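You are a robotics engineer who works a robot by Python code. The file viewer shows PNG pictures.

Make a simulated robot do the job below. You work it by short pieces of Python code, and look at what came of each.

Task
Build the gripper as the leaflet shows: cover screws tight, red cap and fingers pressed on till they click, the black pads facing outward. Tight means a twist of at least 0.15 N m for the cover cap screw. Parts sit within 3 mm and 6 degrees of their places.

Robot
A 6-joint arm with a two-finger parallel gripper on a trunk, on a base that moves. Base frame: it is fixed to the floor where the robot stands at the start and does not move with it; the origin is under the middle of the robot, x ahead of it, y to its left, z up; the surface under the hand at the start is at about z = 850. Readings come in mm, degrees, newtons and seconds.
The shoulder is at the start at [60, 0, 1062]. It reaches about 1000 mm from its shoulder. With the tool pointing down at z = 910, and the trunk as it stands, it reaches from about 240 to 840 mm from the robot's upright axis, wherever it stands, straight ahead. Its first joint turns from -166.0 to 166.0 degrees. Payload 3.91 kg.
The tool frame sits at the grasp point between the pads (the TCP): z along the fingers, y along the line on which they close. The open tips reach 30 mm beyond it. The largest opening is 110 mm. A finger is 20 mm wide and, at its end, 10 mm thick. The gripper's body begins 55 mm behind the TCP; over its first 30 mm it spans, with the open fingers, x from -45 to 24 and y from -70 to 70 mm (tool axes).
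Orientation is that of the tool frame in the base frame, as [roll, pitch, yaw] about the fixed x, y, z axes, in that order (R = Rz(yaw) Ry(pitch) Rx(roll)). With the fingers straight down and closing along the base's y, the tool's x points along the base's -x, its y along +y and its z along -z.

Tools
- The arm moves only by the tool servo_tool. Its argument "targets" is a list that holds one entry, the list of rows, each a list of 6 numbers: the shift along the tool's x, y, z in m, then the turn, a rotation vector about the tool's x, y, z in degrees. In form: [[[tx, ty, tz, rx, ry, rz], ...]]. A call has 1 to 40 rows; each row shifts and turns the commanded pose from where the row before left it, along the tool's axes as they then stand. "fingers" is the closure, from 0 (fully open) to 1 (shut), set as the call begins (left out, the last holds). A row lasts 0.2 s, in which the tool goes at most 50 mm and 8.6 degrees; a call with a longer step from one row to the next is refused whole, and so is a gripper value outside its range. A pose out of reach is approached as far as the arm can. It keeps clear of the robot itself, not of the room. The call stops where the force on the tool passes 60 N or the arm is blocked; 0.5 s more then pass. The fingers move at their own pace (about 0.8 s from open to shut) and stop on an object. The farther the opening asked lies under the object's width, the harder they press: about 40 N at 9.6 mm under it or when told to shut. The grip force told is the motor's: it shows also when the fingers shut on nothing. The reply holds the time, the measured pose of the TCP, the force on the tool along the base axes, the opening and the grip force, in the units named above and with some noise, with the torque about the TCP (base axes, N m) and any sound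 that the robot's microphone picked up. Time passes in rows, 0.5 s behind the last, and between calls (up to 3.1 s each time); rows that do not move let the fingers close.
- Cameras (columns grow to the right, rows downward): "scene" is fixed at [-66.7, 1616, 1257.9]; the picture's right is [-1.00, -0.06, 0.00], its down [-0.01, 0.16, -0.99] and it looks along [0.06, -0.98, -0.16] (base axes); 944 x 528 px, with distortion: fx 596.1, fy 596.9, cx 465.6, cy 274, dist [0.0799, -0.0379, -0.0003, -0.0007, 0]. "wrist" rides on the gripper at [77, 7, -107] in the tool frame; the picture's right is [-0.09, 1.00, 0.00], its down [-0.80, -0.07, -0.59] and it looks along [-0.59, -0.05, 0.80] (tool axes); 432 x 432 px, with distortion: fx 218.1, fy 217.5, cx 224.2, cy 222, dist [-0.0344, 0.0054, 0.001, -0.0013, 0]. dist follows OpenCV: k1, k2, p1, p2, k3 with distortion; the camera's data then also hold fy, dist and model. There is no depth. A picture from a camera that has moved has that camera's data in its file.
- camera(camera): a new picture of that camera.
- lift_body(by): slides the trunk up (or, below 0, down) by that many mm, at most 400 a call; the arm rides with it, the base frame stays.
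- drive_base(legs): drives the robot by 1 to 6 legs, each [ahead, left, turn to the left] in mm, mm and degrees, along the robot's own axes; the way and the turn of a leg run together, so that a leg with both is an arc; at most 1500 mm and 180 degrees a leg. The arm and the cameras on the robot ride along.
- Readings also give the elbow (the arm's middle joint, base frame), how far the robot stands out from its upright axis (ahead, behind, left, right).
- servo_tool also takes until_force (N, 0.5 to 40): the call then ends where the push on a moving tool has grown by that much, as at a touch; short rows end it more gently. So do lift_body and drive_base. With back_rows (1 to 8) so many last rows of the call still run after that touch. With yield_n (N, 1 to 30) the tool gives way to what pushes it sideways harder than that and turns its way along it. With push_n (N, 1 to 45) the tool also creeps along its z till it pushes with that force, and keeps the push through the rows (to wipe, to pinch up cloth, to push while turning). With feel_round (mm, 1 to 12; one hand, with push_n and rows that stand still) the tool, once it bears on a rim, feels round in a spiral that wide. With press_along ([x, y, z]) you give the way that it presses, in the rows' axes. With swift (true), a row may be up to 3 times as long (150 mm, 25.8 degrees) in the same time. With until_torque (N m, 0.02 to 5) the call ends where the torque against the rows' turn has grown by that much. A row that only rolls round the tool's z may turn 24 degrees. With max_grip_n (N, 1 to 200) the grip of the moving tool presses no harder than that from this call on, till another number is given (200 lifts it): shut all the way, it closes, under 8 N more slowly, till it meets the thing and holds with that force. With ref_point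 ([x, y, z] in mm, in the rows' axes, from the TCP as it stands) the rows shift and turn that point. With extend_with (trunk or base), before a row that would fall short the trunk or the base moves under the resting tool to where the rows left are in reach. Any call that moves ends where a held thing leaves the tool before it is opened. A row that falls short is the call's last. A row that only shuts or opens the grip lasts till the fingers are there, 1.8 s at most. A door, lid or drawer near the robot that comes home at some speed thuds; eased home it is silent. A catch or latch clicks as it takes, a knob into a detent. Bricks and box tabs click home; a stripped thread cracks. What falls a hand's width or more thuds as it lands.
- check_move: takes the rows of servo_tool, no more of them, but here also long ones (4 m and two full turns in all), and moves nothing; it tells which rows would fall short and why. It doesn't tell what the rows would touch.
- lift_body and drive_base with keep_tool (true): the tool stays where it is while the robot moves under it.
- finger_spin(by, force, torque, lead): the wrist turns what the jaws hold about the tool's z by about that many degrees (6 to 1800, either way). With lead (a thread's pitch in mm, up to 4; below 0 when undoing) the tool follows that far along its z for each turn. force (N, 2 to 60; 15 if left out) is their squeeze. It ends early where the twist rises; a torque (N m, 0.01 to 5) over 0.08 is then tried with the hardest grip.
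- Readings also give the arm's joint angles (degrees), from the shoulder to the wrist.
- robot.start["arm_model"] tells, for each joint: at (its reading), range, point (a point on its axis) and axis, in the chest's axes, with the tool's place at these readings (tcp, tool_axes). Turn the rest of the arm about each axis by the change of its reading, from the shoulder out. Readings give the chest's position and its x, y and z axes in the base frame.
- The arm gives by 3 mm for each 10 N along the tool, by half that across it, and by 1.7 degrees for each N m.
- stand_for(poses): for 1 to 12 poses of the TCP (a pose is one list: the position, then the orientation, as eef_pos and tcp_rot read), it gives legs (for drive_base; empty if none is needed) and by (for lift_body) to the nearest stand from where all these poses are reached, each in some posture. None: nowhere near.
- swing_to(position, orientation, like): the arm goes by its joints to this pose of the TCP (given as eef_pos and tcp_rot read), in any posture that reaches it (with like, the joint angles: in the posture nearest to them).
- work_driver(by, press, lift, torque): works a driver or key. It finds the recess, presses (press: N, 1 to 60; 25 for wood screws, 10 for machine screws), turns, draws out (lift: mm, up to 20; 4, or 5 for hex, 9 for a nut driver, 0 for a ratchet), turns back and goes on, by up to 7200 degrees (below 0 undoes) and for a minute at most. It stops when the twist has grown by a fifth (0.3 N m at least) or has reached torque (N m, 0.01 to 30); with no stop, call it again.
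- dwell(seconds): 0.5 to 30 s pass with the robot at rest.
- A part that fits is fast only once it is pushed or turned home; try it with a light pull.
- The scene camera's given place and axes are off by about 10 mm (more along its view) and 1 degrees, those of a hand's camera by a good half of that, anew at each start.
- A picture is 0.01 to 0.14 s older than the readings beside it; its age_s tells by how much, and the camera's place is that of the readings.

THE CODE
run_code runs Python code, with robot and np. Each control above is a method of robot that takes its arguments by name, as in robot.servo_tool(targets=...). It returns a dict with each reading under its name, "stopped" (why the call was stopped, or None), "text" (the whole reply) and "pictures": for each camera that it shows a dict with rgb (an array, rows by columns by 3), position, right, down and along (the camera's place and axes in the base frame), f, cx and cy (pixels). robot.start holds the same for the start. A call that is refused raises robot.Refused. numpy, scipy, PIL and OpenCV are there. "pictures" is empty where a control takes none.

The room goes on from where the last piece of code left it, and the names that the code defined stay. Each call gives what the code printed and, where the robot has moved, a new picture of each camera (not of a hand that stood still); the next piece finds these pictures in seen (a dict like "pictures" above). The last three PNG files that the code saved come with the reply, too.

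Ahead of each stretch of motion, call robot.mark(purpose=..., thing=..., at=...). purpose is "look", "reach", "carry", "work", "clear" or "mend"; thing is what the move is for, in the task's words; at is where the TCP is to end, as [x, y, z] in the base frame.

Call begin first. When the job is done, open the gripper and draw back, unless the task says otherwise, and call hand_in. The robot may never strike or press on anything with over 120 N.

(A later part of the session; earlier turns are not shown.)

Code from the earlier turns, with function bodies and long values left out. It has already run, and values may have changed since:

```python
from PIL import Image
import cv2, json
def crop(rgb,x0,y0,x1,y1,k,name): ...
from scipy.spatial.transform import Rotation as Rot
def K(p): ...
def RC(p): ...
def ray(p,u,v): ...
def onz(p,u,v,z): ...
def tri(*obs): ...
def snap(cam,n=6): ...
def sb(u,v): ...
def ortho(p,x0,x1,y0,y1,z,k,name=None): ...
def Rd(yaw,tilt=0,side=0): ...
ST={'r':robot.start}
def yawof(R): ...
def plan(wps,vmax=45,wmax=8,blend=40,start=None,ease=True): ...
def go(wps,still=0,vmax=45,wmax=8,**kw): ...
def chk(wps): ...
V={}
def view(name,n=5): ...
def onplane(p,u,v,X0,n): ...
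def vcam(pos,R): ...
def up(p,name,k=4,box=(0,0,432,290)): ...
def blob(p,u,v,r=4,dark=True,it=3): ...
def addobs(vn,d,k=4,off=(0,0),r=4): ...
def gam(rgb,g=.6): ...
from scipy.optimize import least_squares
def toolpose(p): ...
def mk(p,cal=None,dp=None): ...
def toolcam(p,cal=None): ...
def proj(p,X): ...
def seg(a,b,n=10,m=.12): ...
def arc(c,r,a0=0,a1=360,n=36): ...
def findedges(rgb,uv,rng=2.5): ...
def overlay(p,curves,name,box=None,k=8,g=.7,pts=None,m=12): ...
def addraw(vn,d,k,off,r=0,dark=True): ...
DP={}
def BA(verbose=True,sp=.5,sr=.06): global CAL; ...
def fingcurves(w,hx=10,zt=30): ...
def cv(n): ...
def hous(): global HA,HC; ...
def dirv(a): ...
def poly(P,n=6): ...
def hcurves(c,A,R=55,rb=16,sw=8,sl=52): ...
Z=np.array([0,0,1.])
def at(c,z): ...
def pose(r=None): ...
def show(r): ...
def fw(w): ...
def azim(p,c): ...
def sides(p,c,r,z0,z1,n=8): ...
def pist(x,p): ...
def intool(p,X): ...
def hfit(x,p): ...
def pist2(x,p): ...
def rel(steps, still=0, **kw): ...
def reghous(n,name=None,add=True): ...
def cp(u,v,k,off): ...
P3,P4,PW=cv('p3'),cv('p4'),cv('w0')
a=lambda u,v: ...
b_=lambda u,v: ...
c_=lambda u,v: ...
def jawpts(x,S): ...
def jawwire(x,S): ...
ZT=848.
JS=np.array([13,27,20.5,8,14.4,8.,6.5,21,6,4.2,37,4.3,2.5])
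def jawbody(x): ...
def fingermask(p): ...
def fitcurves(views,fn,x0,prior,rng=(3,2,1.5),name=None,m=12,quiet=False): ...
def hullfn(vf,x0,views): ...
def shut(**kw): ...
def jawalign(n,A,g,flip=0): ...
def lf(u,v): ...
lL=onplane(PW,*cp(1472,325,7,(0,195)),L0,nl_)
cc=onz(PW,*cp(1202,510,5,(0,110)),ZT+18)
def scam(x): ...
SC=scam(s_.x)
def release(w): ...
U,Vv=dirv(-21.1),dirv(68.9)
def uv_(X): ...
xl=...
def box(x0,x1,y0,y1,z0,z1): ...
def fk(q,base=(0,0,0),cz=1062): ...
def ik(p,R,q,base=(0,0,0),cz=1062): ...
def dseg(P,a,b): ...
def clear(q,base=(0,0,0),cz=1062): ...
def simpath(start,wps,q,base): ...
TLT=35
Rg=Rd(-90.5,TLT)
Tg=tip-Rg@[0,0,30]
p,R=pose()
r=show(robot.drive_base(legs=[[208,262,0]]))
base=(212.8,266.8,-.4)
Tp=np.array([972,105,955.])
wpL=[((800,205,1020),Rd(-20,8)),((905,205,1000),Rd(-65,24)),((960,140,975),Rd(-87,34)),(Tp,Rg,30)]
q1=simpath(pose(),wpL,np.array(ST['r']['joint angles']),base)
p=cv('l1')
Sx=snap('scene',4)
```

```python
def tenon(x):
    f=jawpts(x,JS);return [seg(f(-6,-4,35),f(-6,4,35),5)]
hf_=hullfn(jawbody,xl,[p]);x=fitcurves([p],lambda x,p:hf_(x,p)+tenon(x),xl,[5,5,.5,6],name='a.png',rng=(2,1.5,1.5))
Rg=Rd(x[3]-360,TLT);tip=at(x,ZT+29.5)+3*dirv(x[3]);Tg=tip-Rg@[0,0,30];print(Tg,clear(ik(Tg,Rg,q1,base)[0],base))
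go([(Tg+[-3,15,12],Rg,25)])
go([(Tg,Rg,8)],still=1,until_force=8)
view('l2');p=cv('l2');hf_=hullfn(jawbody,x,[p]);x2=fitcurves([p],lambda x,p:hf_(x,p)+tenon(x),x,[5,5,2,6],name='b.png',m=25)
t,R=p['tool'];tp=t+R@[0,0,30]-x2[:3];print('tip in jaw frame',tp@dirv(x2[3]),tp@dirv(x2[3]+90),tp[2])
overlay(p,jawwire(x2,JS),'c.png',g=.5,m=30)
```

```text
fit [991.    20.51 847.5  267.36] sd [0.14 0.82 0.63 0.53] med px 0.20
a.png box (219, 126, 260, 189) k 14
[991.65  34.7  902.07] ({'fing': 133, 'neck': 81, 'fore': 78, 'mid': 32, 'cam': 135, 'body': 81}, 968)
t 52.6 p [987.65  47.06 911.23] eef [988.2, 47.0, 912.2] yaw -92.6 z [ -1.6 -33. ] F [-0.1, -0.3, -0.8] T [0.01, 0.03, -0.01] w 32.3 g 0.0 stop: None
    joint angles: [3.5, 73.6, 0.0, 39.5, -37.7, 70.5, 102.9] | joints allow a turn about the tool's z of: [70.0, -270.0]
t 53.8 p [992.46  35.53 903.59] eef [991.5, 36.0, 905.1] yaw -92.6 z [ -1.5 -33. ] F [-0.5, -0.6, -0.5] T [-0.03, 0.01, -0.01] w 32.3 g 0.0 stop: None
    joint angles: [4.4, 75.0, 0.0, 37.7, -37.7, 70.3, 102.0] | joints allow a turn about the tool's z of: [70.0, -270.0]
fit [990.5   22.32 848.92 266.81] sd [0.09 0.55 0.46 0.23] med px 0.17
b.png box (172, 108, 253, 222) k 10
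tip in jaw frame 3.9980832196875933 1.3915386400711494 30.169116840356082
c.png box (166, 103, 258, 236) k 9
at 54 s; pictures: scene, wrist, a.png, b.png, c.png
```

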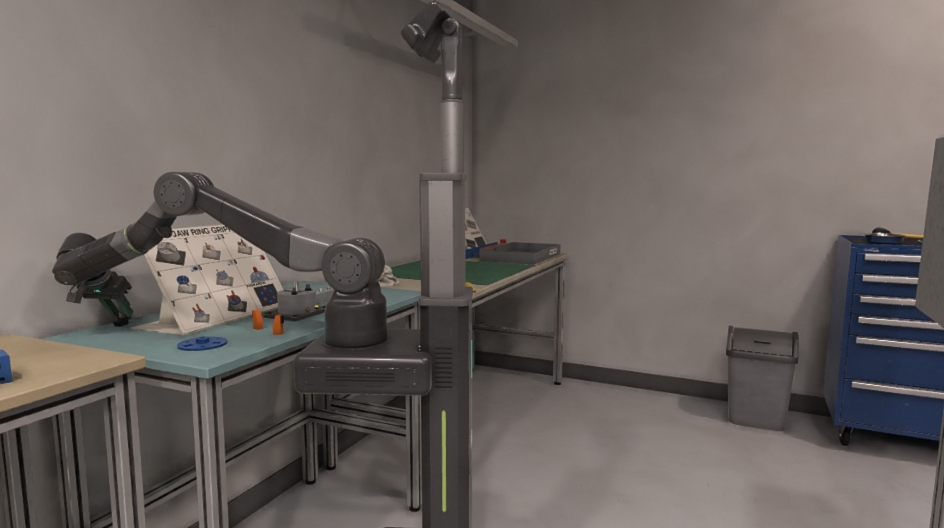

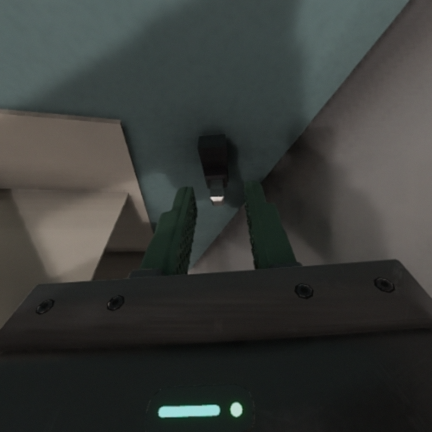

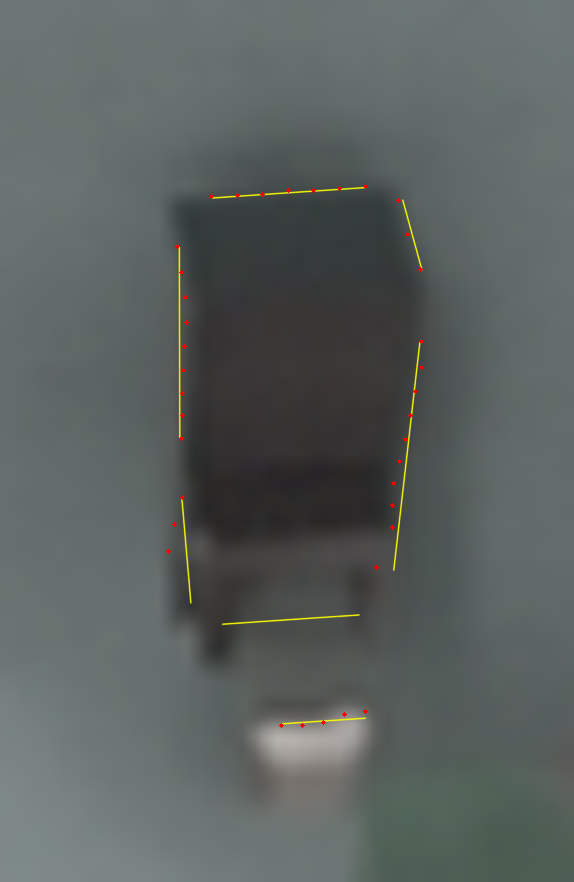

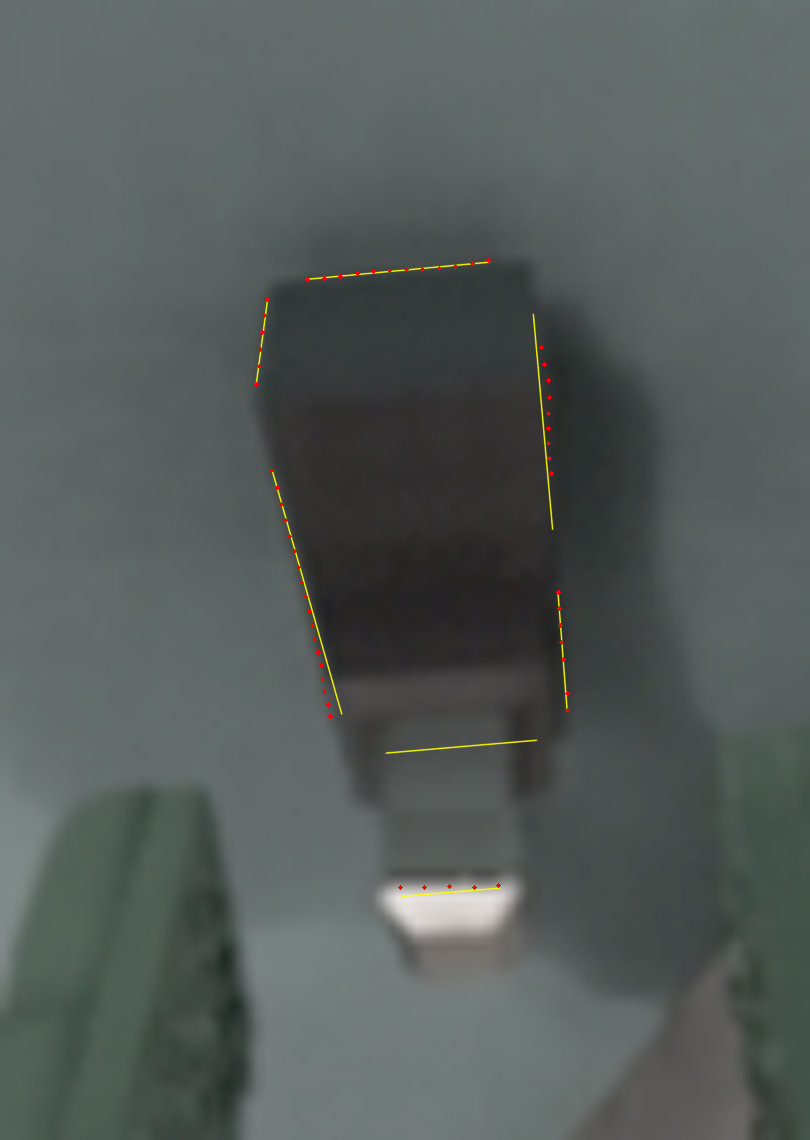

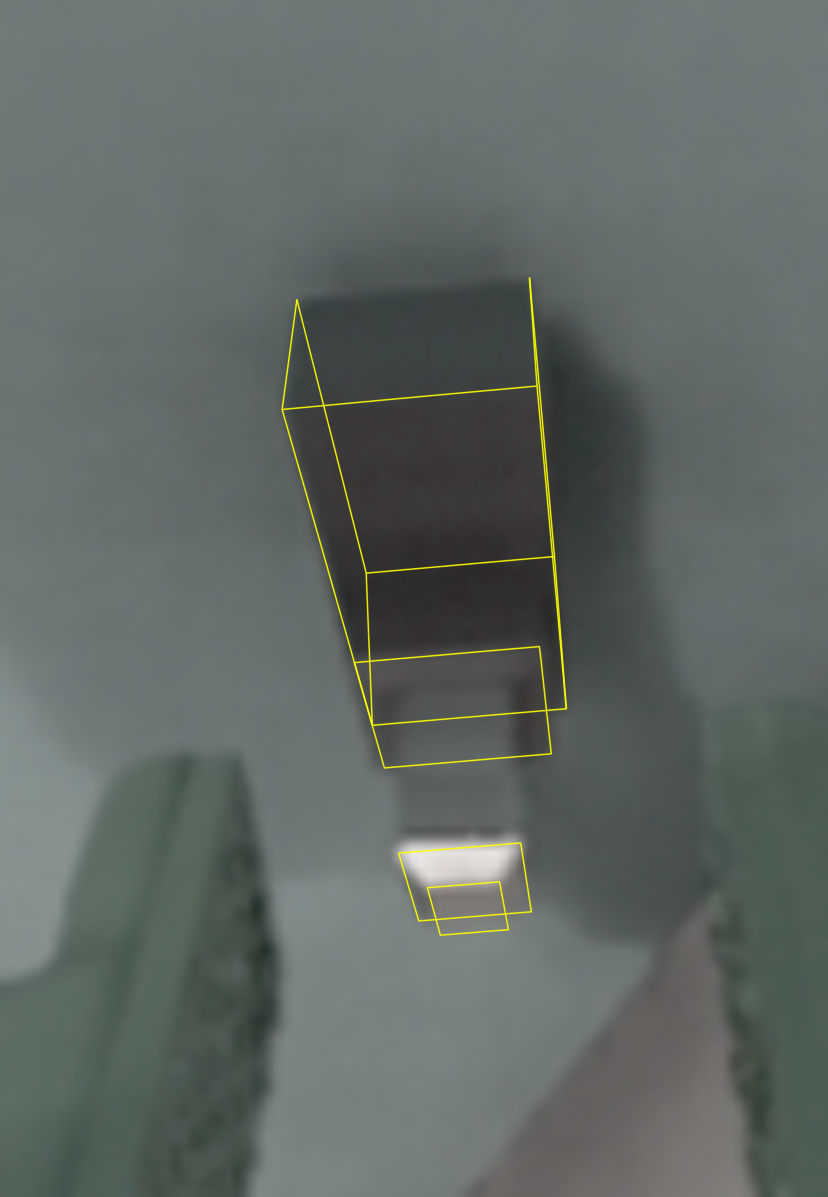

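```python
rel([(-1.2,0,-1,1)],still=3,fingers=1)
view('l3');p=cv('l3')
def jfront(x,p):
    f=jawpts(x,JS);a,b,c,w,h=JS[:5]
    return [seg(f(-c,-w,0),f(-c,w,0)),seg(f(-b,-w,h),f(-b,w,h)),seg(f(-b,-w,h),f(5,-w,h),14),seg(f(-b,w,h),f(5,w,h),14),seg(f(-c,-w,0),f(-b,-w,h),4),seg(f(-6,-4,34.3),f(-6,4,34.3),5)]
x3=fitcurves([p],jfront,x2,[5,5,2,6],name='a.png',m=25)
t,R=p['tool'];tp=t+R@[0,0,30]-x3[:3];print('tip in jaw frame',tp@dirv(x3[3]),tp@dirv(x3[3]+90),tp[2])
```

```text
t 54.7 p [990.8   36.64 904.16] eef [991.3, 36.5, 905.1] yaw -92.6 z [ -1.6 -32.6] F [-0.3, -0.8, 2.7] T [-0.06, 0.02, -0.02] w 6.8 g 39.6 stop: None
    mean force: [-0.11, -0.01, 2.09] | joint angles: [4.4, 75.0, 0.0, 37.4, -37.2, 70.5, 101.5] | joints allow a turn about the tool's z of: [70.0, -270.0]
fit [990.11  24.68 850.66 266.75] sd [0.09 0.5  0.41 0.3 ] med px 0.06
a.png box (174, 108, 254, 221) k 10
tip in jaw frame 5.095964339164631 0.13595642272407654 28.83459514574497
at 55 s; pictures: scene, wrist, a.png
```

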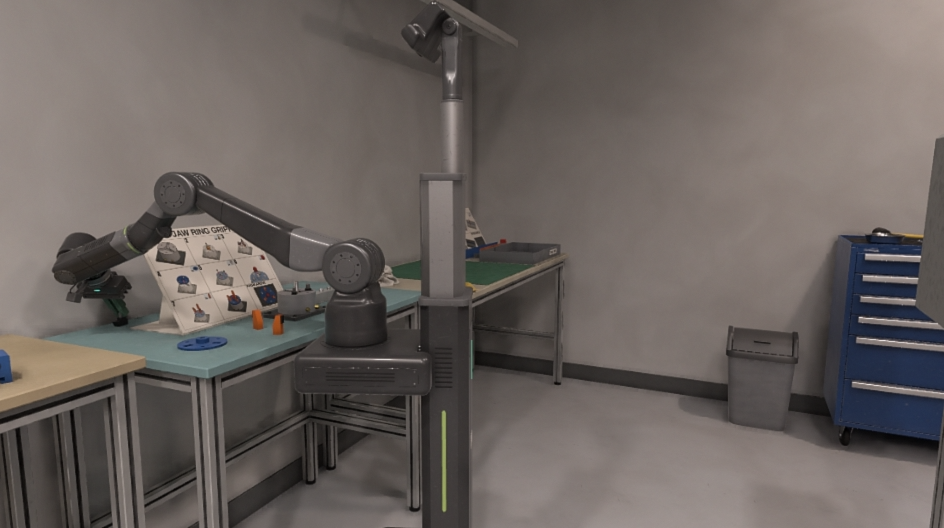

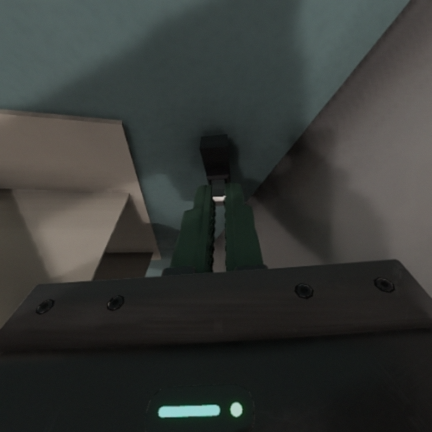

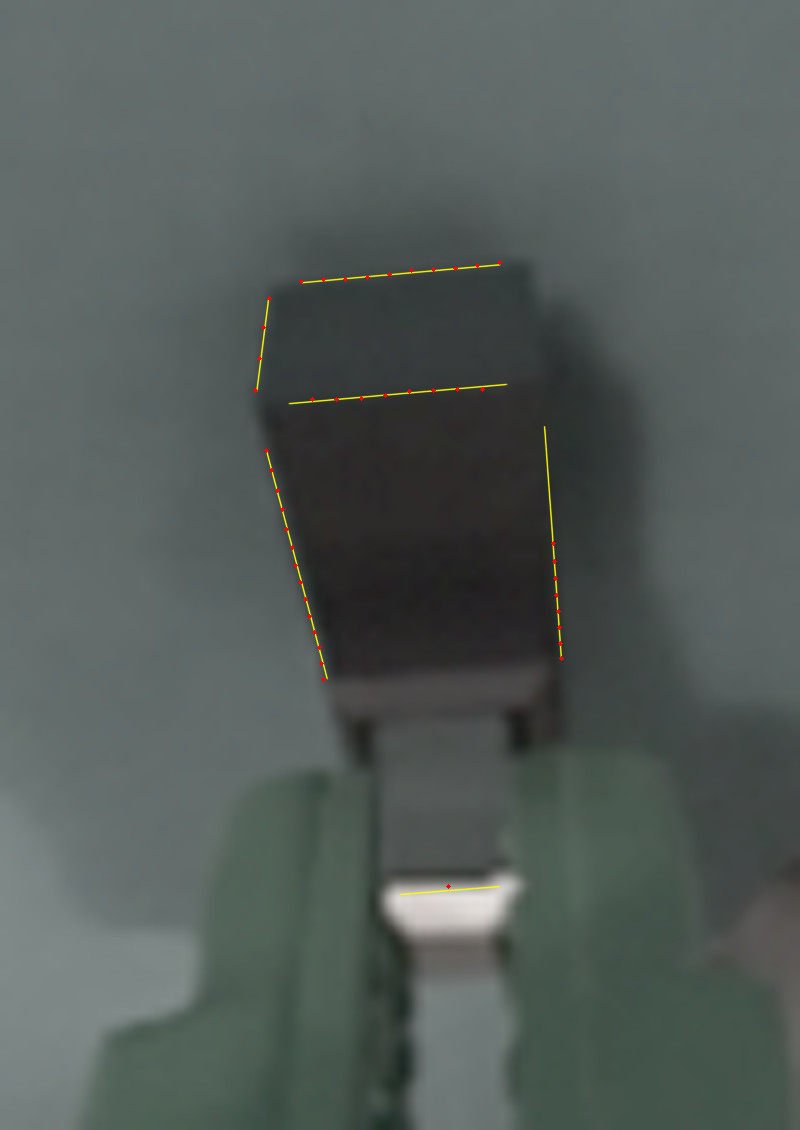

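```python
x3b=fitcurves([p],jfront,[990.1,23,849.6,yawof(R)+360],[5,5,.05,.3])
gj3=intool(p,x3b[:3]);TL3=np.degrees(np.arccos(-R[2,2]));print(gj3,TL3,R[2,1]*57.3)
Ri=Rd(HA,TL3);Ti=HC+38.5*dirv(HA)+7*Z-Ri@gj3
wpB=[(t+[0,5,20],R,15),((965,135,965),Rd(-88,35),35),((860,205,1010),Rd(-60,25)),((695,130,1030),Rd(-30,18)),((610,-60,1030),Rd(HA,26),35),(Ti+[4,5,34],Ri,25),(Ti,Ri,12)]
q3=simpath((t,R),wpB,np.array(ST['r']['joint angles']),base)
robot.mark(purpose='carry',thing='third jaw',at=[float(v) for v in Ti-23*Z])
go(wpB,still=3)
view('l4');p=cv('l4');t,R=p['tool']
overlay(p,hcurves(HC,HA,56,16.5,8.4,50.8)+jawwire(np.r_[t+R@gj3,yawof(R)],JS),'a.png',g=.55)
```

```text
fit [990.01  23.42 849.62 267.25] sd [0.07 0.1  0.05 0.24] med px 0.14
[20.16 -0.04 52.38] 34.69050732095278 -0.16654509156219297
27 rows {'fing': 40, 'neck': 76, 'fore': 81, 'mid': 34, 'cam': 126, 'body': 47} umax 966 
 qmin [ -7.  21.   0.  37. -37.  28. -68.] qmax [ 55.  75.   0. 107.  43.  72. 105.] maxstep 15.7
t 60.8 p [ 578.73 -144.82  977.15] eef [579.9, -143.1, 977.0] yaw -21.2 z [ 30.8 -11.9] F [0.4, -0.2, -0.9] T [-0.03, 0.01, 0.01] w 6.8 g 39.9 stop: None
    mean force: [0.18, -0.14, -0.82] | joint angles: [54.9, 33.5, 0.0, 95.9, 44.5, 27.3, -70.0] | joints allow a turn about the tool's z of: [240.0, -100.0]
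a.png box (79, 0, 331, 218) k 4
at 61 s; pictures: scene, wrist, a.png
```

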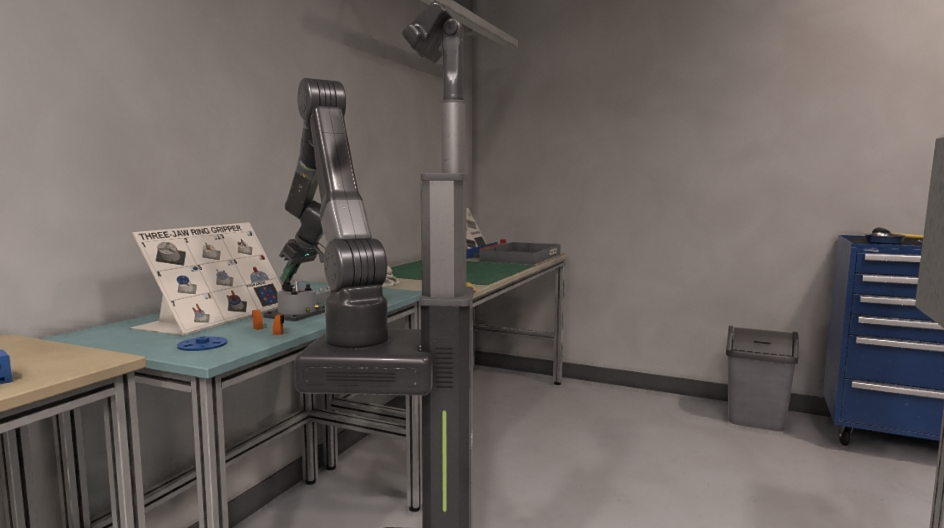

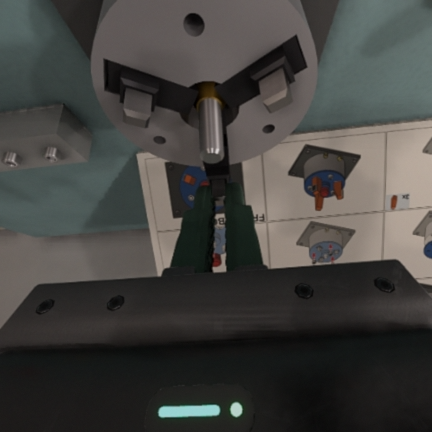

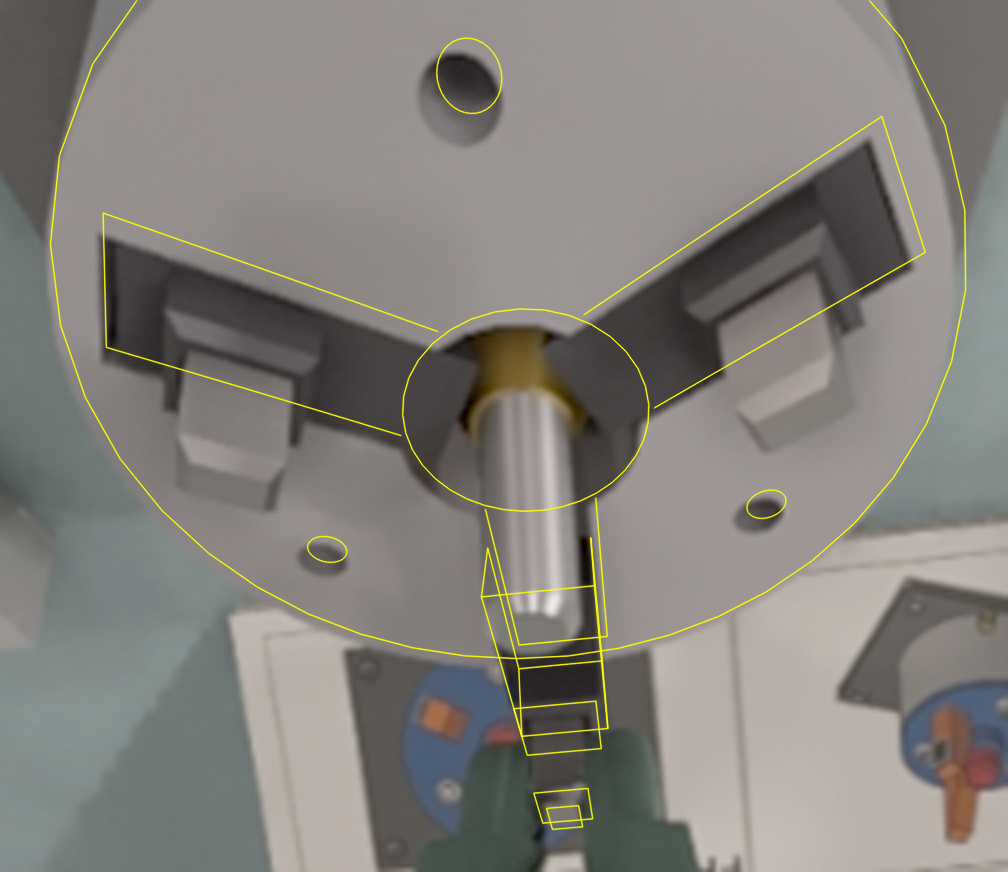

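```python
def rigid(x,c0): 
    Rm=Rot.from_rotvec(x[3:6],degrees=True).as_matrix();return lambda P:(P-c0)@Rm.T+c0+x[:3]
hc=np.array([HC+40*dirv(HA+a) for a in(180,300,60)]);ob=np.array([cp(u,v,4,(79,0)) for u,v in[(460,99),(323,560),(759,515)]])
s_=least_squares(lambda x:np.r_[(proj(p,rigid(x,HC)(hc))-ob).ravel(),x[3:]/.3],np.zeros(6));print(s_.x)
def h6(x,p):
    cs=hfit(np.r_[HC,HA,56,8.4,50.8,3.69],p)+[arc(HC,56,HA+20,HA+50,10),arc(HC,56,HA-50,HA-20,10)]
    return [rigid(x,HC)(c) for c in cs]
h=fitcurves([p],h6,s_.x,[3,3,3,.5,.5,.5],rng=(2,1.5,1.5),name='a.png')
b=t+R@gj3;d=rigid(h,HC)(HC+36*dirv(HA))-b;print(d,'radial',d@U,'lat',d@Vv)
Image.fromarray(np.hstack([cv2.resize(gam(V[n]['rgb'],.45)[125:220,190:245],None,fx=10,fy=10,interpolation=cv2.INTER_CUBIC) for n in('l3','l4')])).save('b.png')
Sx=snap('scene',8);overlay(dict(SC,rgb=Sx['rgb']),[arc(HC,56)]+jawwire(np.r_[b-h[:3],yawof(R)],JS)[:2],'c.png',box=(265,265,325,310),k=18,g=.6)
```

```text
[ 0.73 -1.43  0.96 -0.   -0.    0.02]
fit [ 0.79 -1.54  0.95  0.    0.05 -0.03] sd [0.04 0.03 0.05 0.07 0.06 0.05] med px 0.12
a.png box (78, 0, 329, 177) k 4
[-1.09  0.02 -3.99] radial -1.0196155135631149 lat -0.3742604929934915
c.png box (265, 265, 325, 310) k 18
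at 61 s; pictures: a.png, b.png, c.png
```

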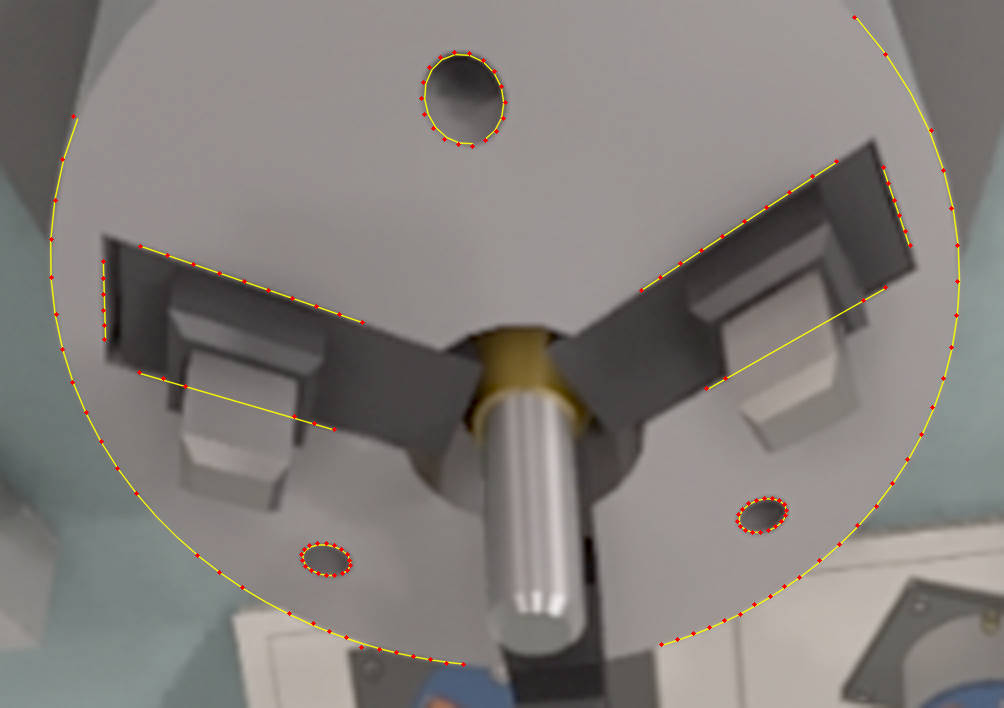

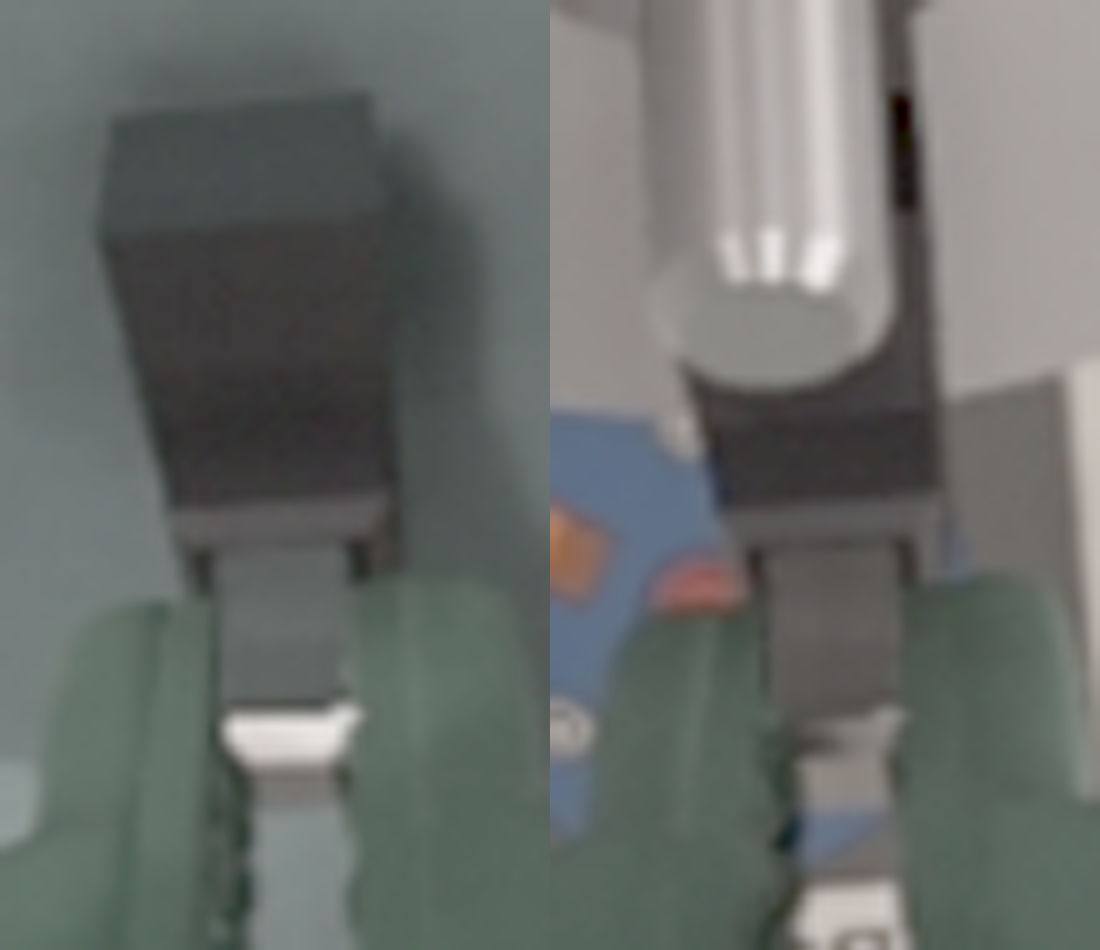

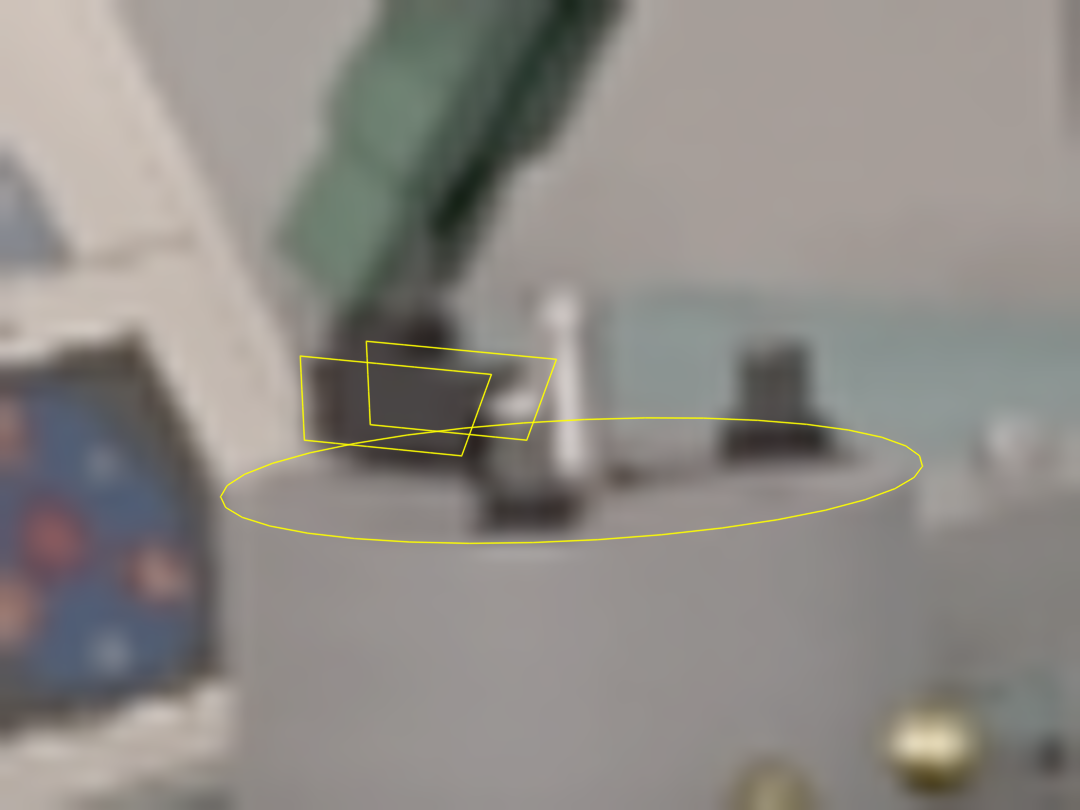

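```python
dd=-.5*U-.3*Vv
rel([(dd[0],dd[1],-2,2),(0,0,-5,3),(0,0,-15.5,6)],until_force=5)
view('l5');p=cv('l5');t,R=p['tool']
overlay(p,hcurves(HC,HA,56,16.5,8.4,50.8),'a.png',g=.55)
Sx=snap('scene',8);crop(gam(Sx['rgb']),265,265,325,310,18,'c.png')
```

```text
t 63.7 p [ 576.94 -145.54  957.82] eef [578.0, -143.0, 957.6] yaw -21.2 z [ 30.6 -11.9] F [0.1, 0.6, -0.9] T [0.03, 0.03, -0.02] w 6.8 g 40.2 stop: stopped in row 11: the force on the tool changed by as much as was asked; the commanded pose now lies on the row's line, as far along as the tool got
    joint angles: [55.4, 35.7, 0.0, 96.1, 48.1, 25.9, -74.6] | joints allow a turn about the tool's z of: [240.0, -100.0] | stopped in row 11: the force on the tool changed by as much as was asked; the commanded pose now lies on the row's line, as far along as the tool got
a.png box (77, 0, 343, 199) k 4
at 64 s; pictures: scene, wrist, a.png, c.png
```

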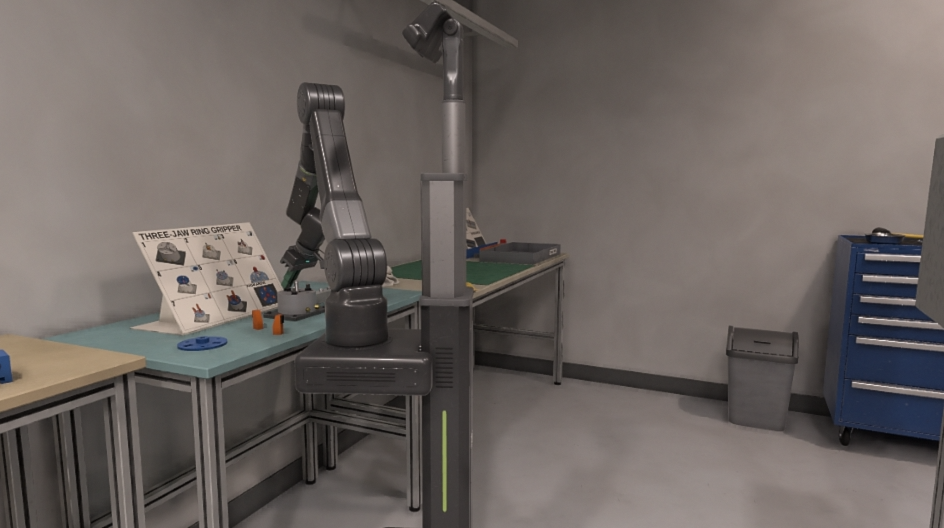

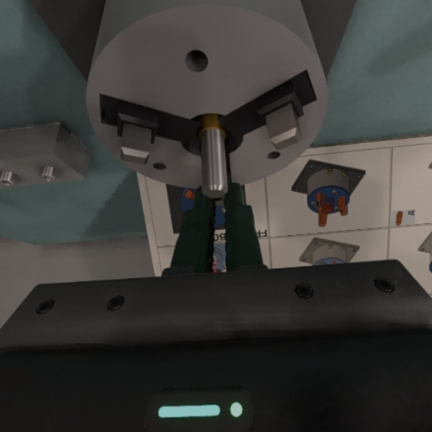

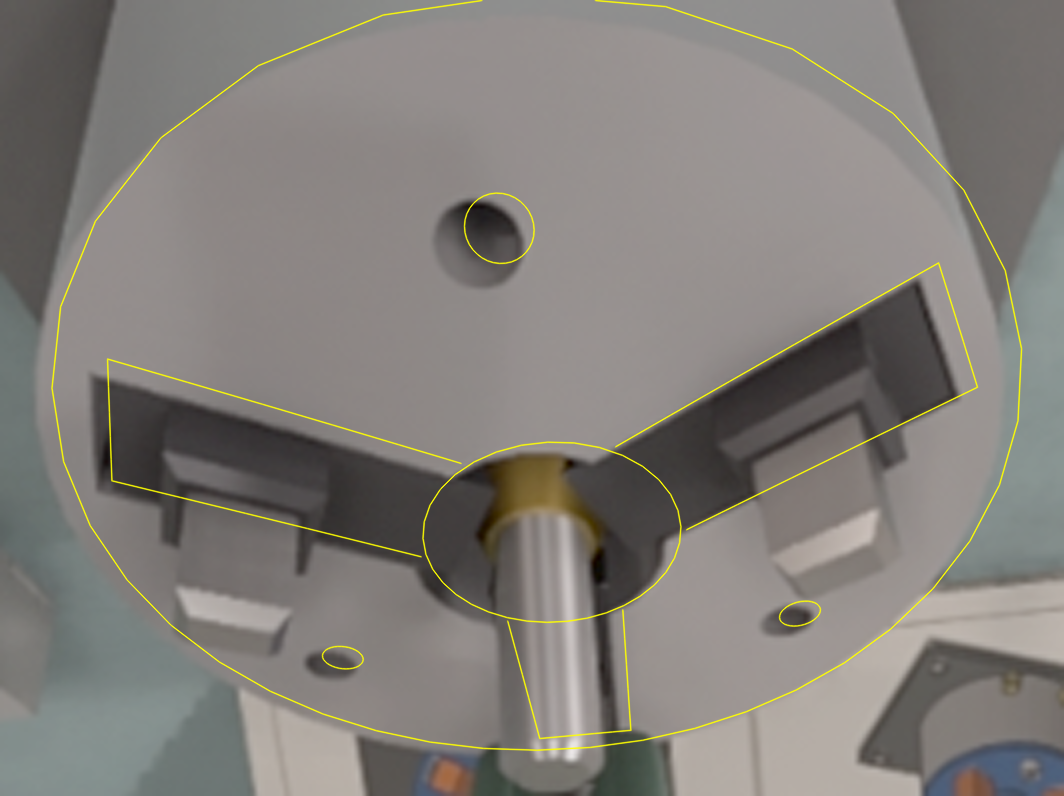

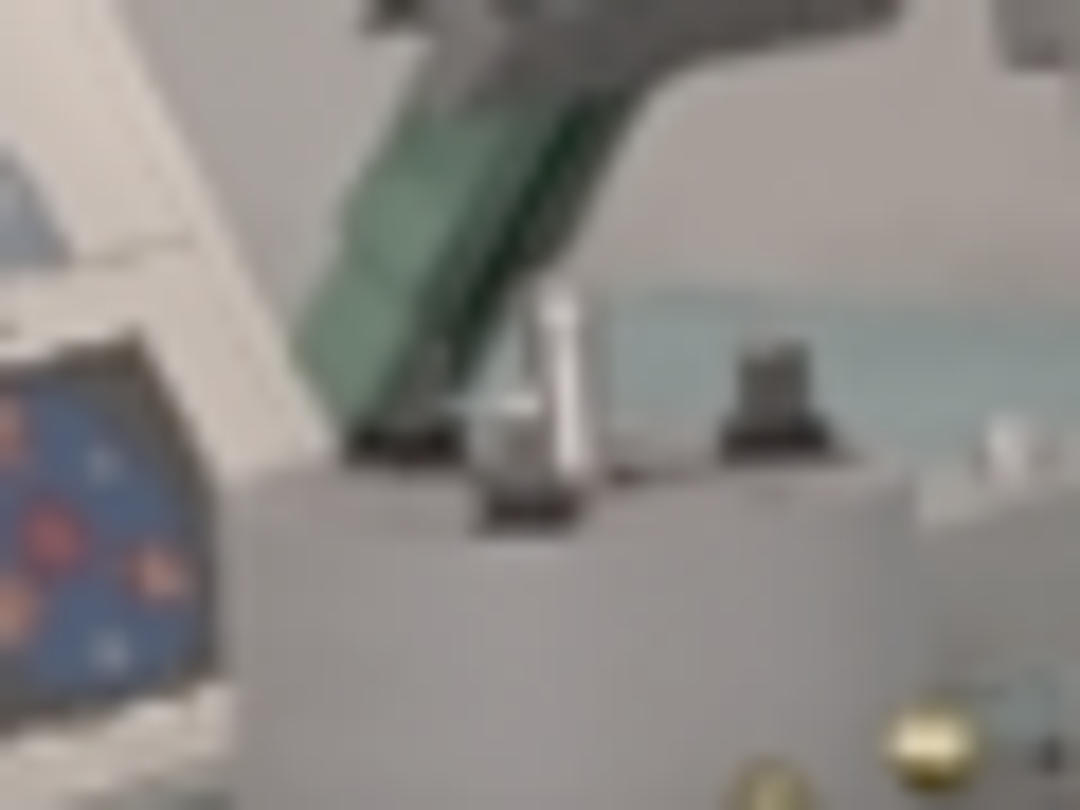

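```python
ob=np.array([cp(u,v,4,(77,0)) for u,v in[(478,244),(331,662),(787,621)]])
s_=least_squares(lambda x:np.r_[(proj(p,rigid(x,HC)(hc))-ob).ravel(),x[3:]/.3],np.zeros(6))
h=fitcurves([p],h6,s_.x,[3,3,3,.5,.5,.5],rng=(2,1.5,1.5))
b=t+R@gj3;d=rigid(h,HC)(HC+36*dirv(HA))-b;print(d,'radial',d@U,'lat',d@Vv)
DP['l5']=np.r_[-h[:3],0,0,0]
overlay(cv('l5'),sum([jawwire(np.r_[HC+36*dirv(HA+a)-15.5*Z,HA+a],JS)[5:] for a in(120,240)],[])+[arc(HC+31*Z,4.5),arc(HC+28*Z,6)],'b.png')
def covc(x,p,holes=True):
    c=np.array(x[:3]);A=x[3];Rr,w,r0,r1,rh,hh,hr=CS if len(x)==4 else x[4:];a0=azim(p,c)
    cs=[arc(c,Rr,a0+75,a0+285,40),arc(c+hh*Z,hr,a0+90,a0+270,14),arc(c+hh*Z,6.5,0,340,18)]
    for a in(A,A+120,A+240):
        e,t=dirv(a),dirv(a+90);cs+=[seg(c+e*r0+t*w,c+e*r1+t*w),seg(c+e*r1+t*w,c+e*r1-t*w,6,.2),seg(c+e*r1-t*w,c+e*r0-t*w),seg(c+e*r0+t*w,c+e*r0-t*w,6,.2),arc(c-e*40,rh,0,340,18)]
    return cs
vs=[cv('c0'),PW]
xc=fitcurves(vs,covc,[671.4,211.3,854,176.3,56,7.3,24.5,47.5,4.4,12,15],[3,3,1,5,1,1,1,1,1,2,1],name='a.png')
```

```text
fit [-0.22 -2.    0.89  0.01  0.2  -0.11] sd [0.04 0.03 0.04 0.06 0.05 0.05] med px 0.09
[-0.17  0.25 15.23] radial -0.2469424539773623 lat 0.17041062037207233
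b.png box (103, 80, 313, 207) k 5
fit [671.35 210.97 854.01 176.24  55.72   7.43  25.9   45.86   3.94  11.4   14.02] sd [0.03 0.07 0.14 0.06 0.06 0.05 0.08 0.09 0.05 0.34 0.14] med px 0.14
a.png box (266, 48, 386, 181) k 9
at 64 s; pictures: b.png, a.png
```

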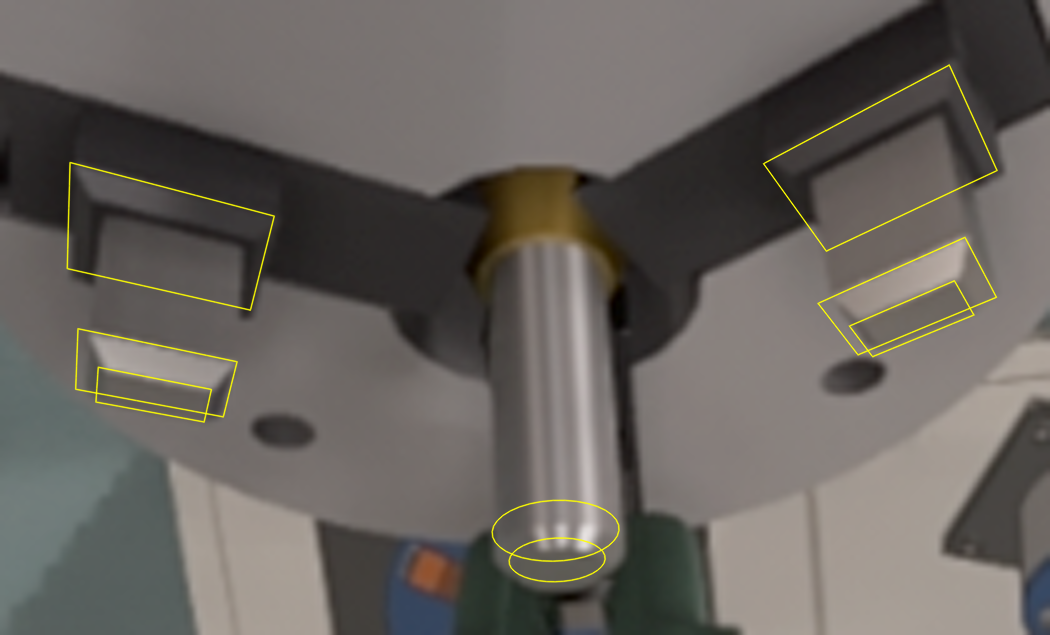

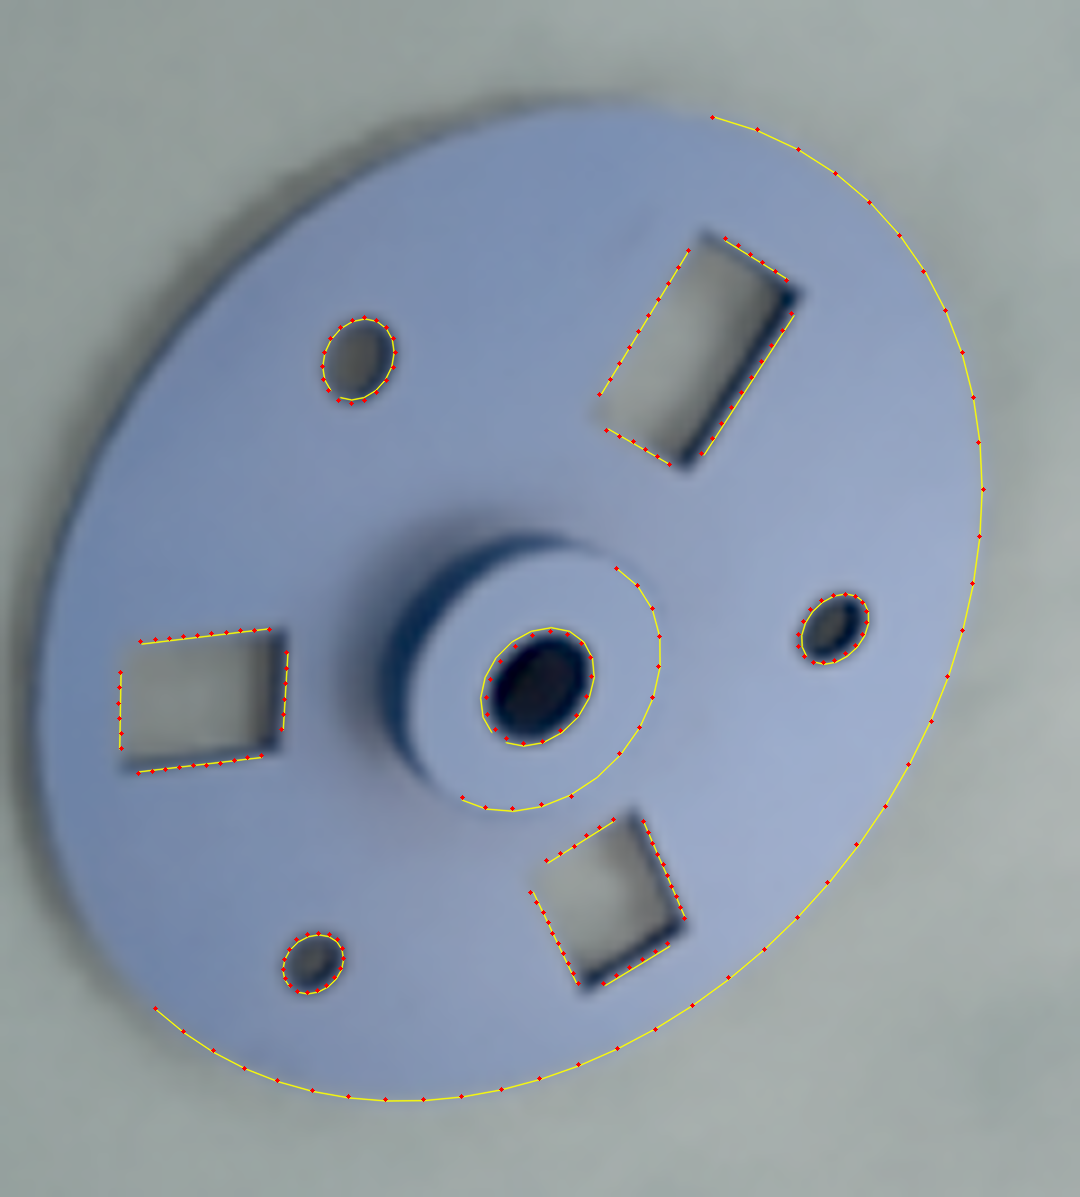

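```python
CS=np.array([56,7.43,26,46,4.0,12,14.]);xc=xc[:4]
robot.mark(purpose='clear',thing='third jaw',at=[580,-120,1020])
release(28)
p,R=pose();go([(p+28*Z,R,20),((582,-115,1025),Rd(-25,15))],still=1)
view('l6');p=cv('l6')
h=fitcurves([p],h6,[0,-1.5,.8,0,0,0],[3,3,3,.3,.3,.3],rng=(4,2.5,1.5));DP['l6']=np.r_[-h[:3],0,0,0]
overlay(cv('l6'),[arc(HC,56)]+sum([jawwire(np.r_[HC+36*dirv(HA+a)-15.5*Z,HA+a],JS)[7:] for a in(0,120,240)],[])+[arc(HC+32.5*Z,4.5)],'a.png')
```

```text
t 67.0 p [ 584.31 -113.11 1024.74] eef [584.2, -112.7, 1025.5] yaw -25.2 z [13.6 -6.7] F [-0.4, -0.9, -0.3] T [-0.02, -0.04, 0.0] w 28.1 g 0.1 stop: None
    joint angles: [44.5, 28.6, 0.0, 93.4, 7.1, 43.7, -24.2] | joints allow a turn about the tool's z of: [190.0, -140.0]
fit [ 1.19 -1.4   0.39 -0.17  0.05  0.04] sd [0.04 0.05 0.12 0.12 0.13 0.05] med px 0.07
a.png box (89, 14, 255, 181) k 7
at 67 s; pictures: scene, wrist, a.png
```

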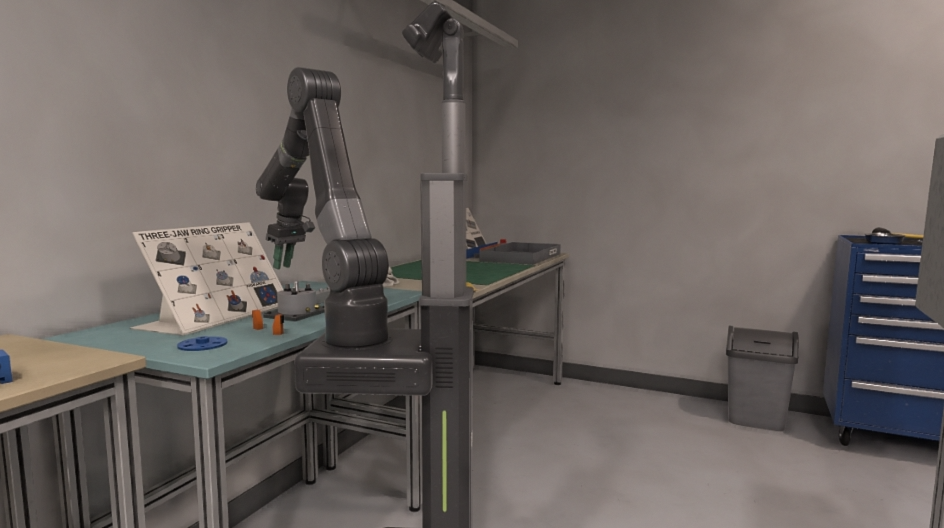

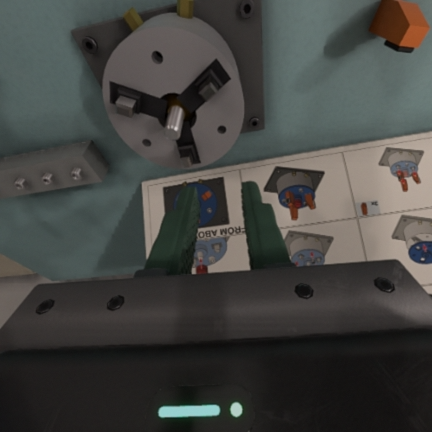

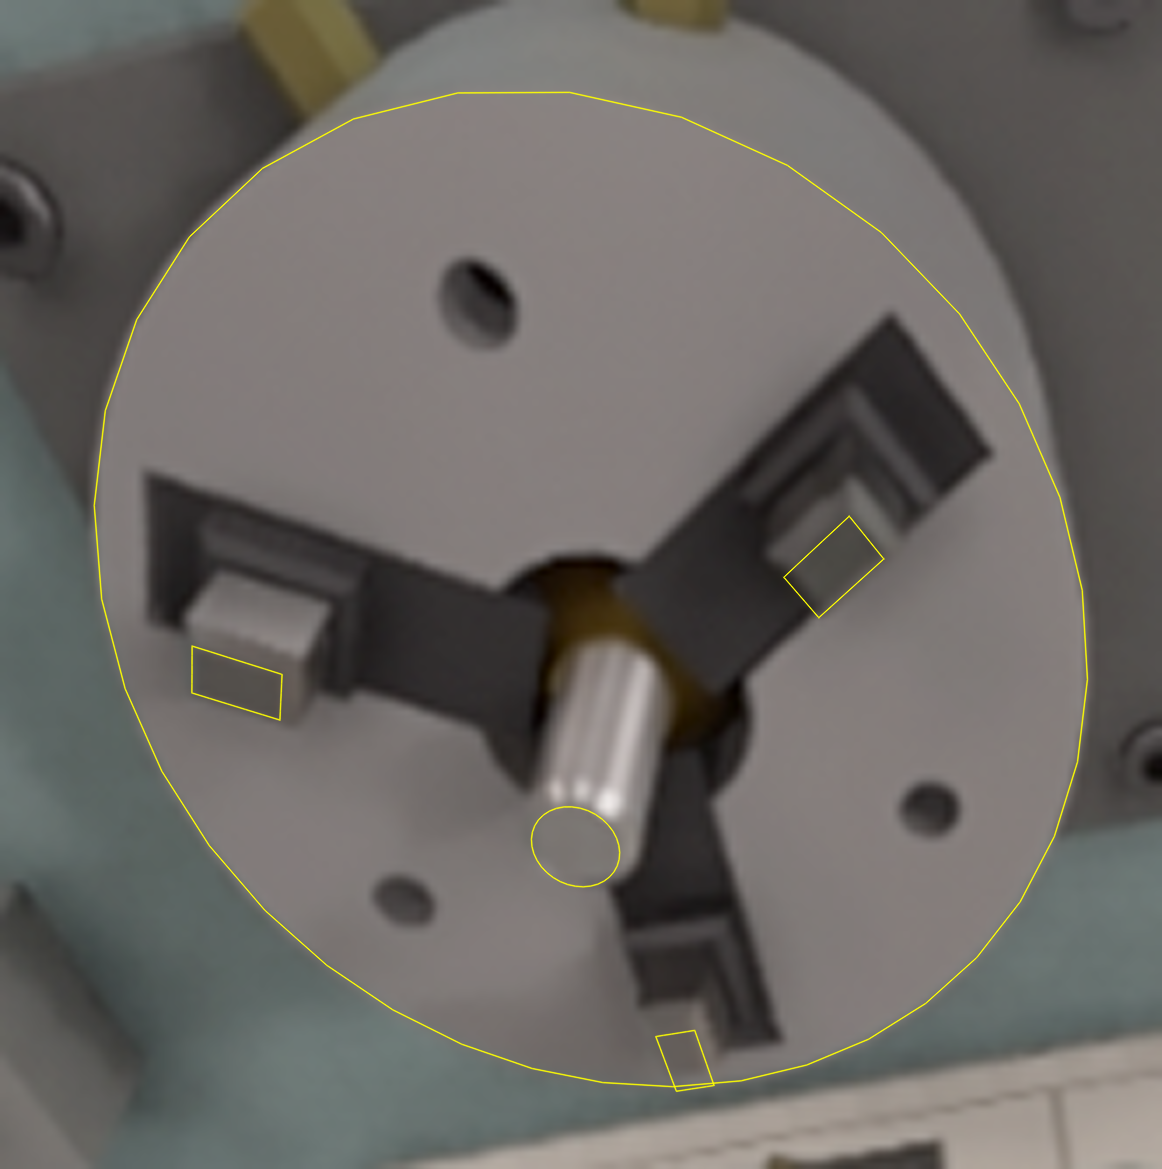

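```python
yc=xc[3]-240;Rc_=Rd(yc);T=at(xc[:3]+1.5*dirv(yc),908)
robot.mark(purpose='reach',thing='cover',at=[float(v) for v in at(T,886)])
wp=[((625,60,1015),Rd(-45,5)),((665,195,960),Rd(yc+2)),(T,Rc_,25)]
simpath(pose(),wp,np.array(ST['r']['joint angles']),base)
go(wp,still=2,fingers=fw(46))
view('c1');p=cv('c1');x=fitcurves([p],covc,xc,[3,3,2,3],rng=(4,2.5,1.5),name='a.png')
t,R=p['tool'];d=x[:3]+1.5*dirv(yc)+31.5*Z-t;dy=x[3]-240-yawof(R);print(d,dy)
```

```text
12 rows {'fing': 94, 'neck': 137, 'fore': 223, 'mid': 186, 'cam': 197, 'body': 104} umax 623 
 qmin [ -2.  24.   0.  94.  -3.  37. -21.] qmax [ 43.  38.   0. 106.   6.  48.  65.] maxstep 12.7
t 70.7 p [670.45 209.61 910.3 ] eef [670.3, 209.9, 910.7] yaw -63.5 z [-0.1  0.1] F [-0.3, 0.1, -0.1] T [-0.01, -0.06, 0.02] w 46.0 g 0.1 stop: None
    mean force: [0.05, 0.14, -0.08] | joint angles: [-1.6, 37.2, 0.0, 105.8, 0.2, 36.9, 64.6] | joints allow a turn about the tool's z of: [100.0, -230.0]
fit [671.05 210.49 853.54 176.24] sd [0.04 0.07 0.13 0.06] med px 0.17
a.png box (134, 104, 307, 246) k 6
[  1.26  -0.47 -25.26] -0.2258421401081918
at 71 s; pictures: scene, wrist, a.png
```

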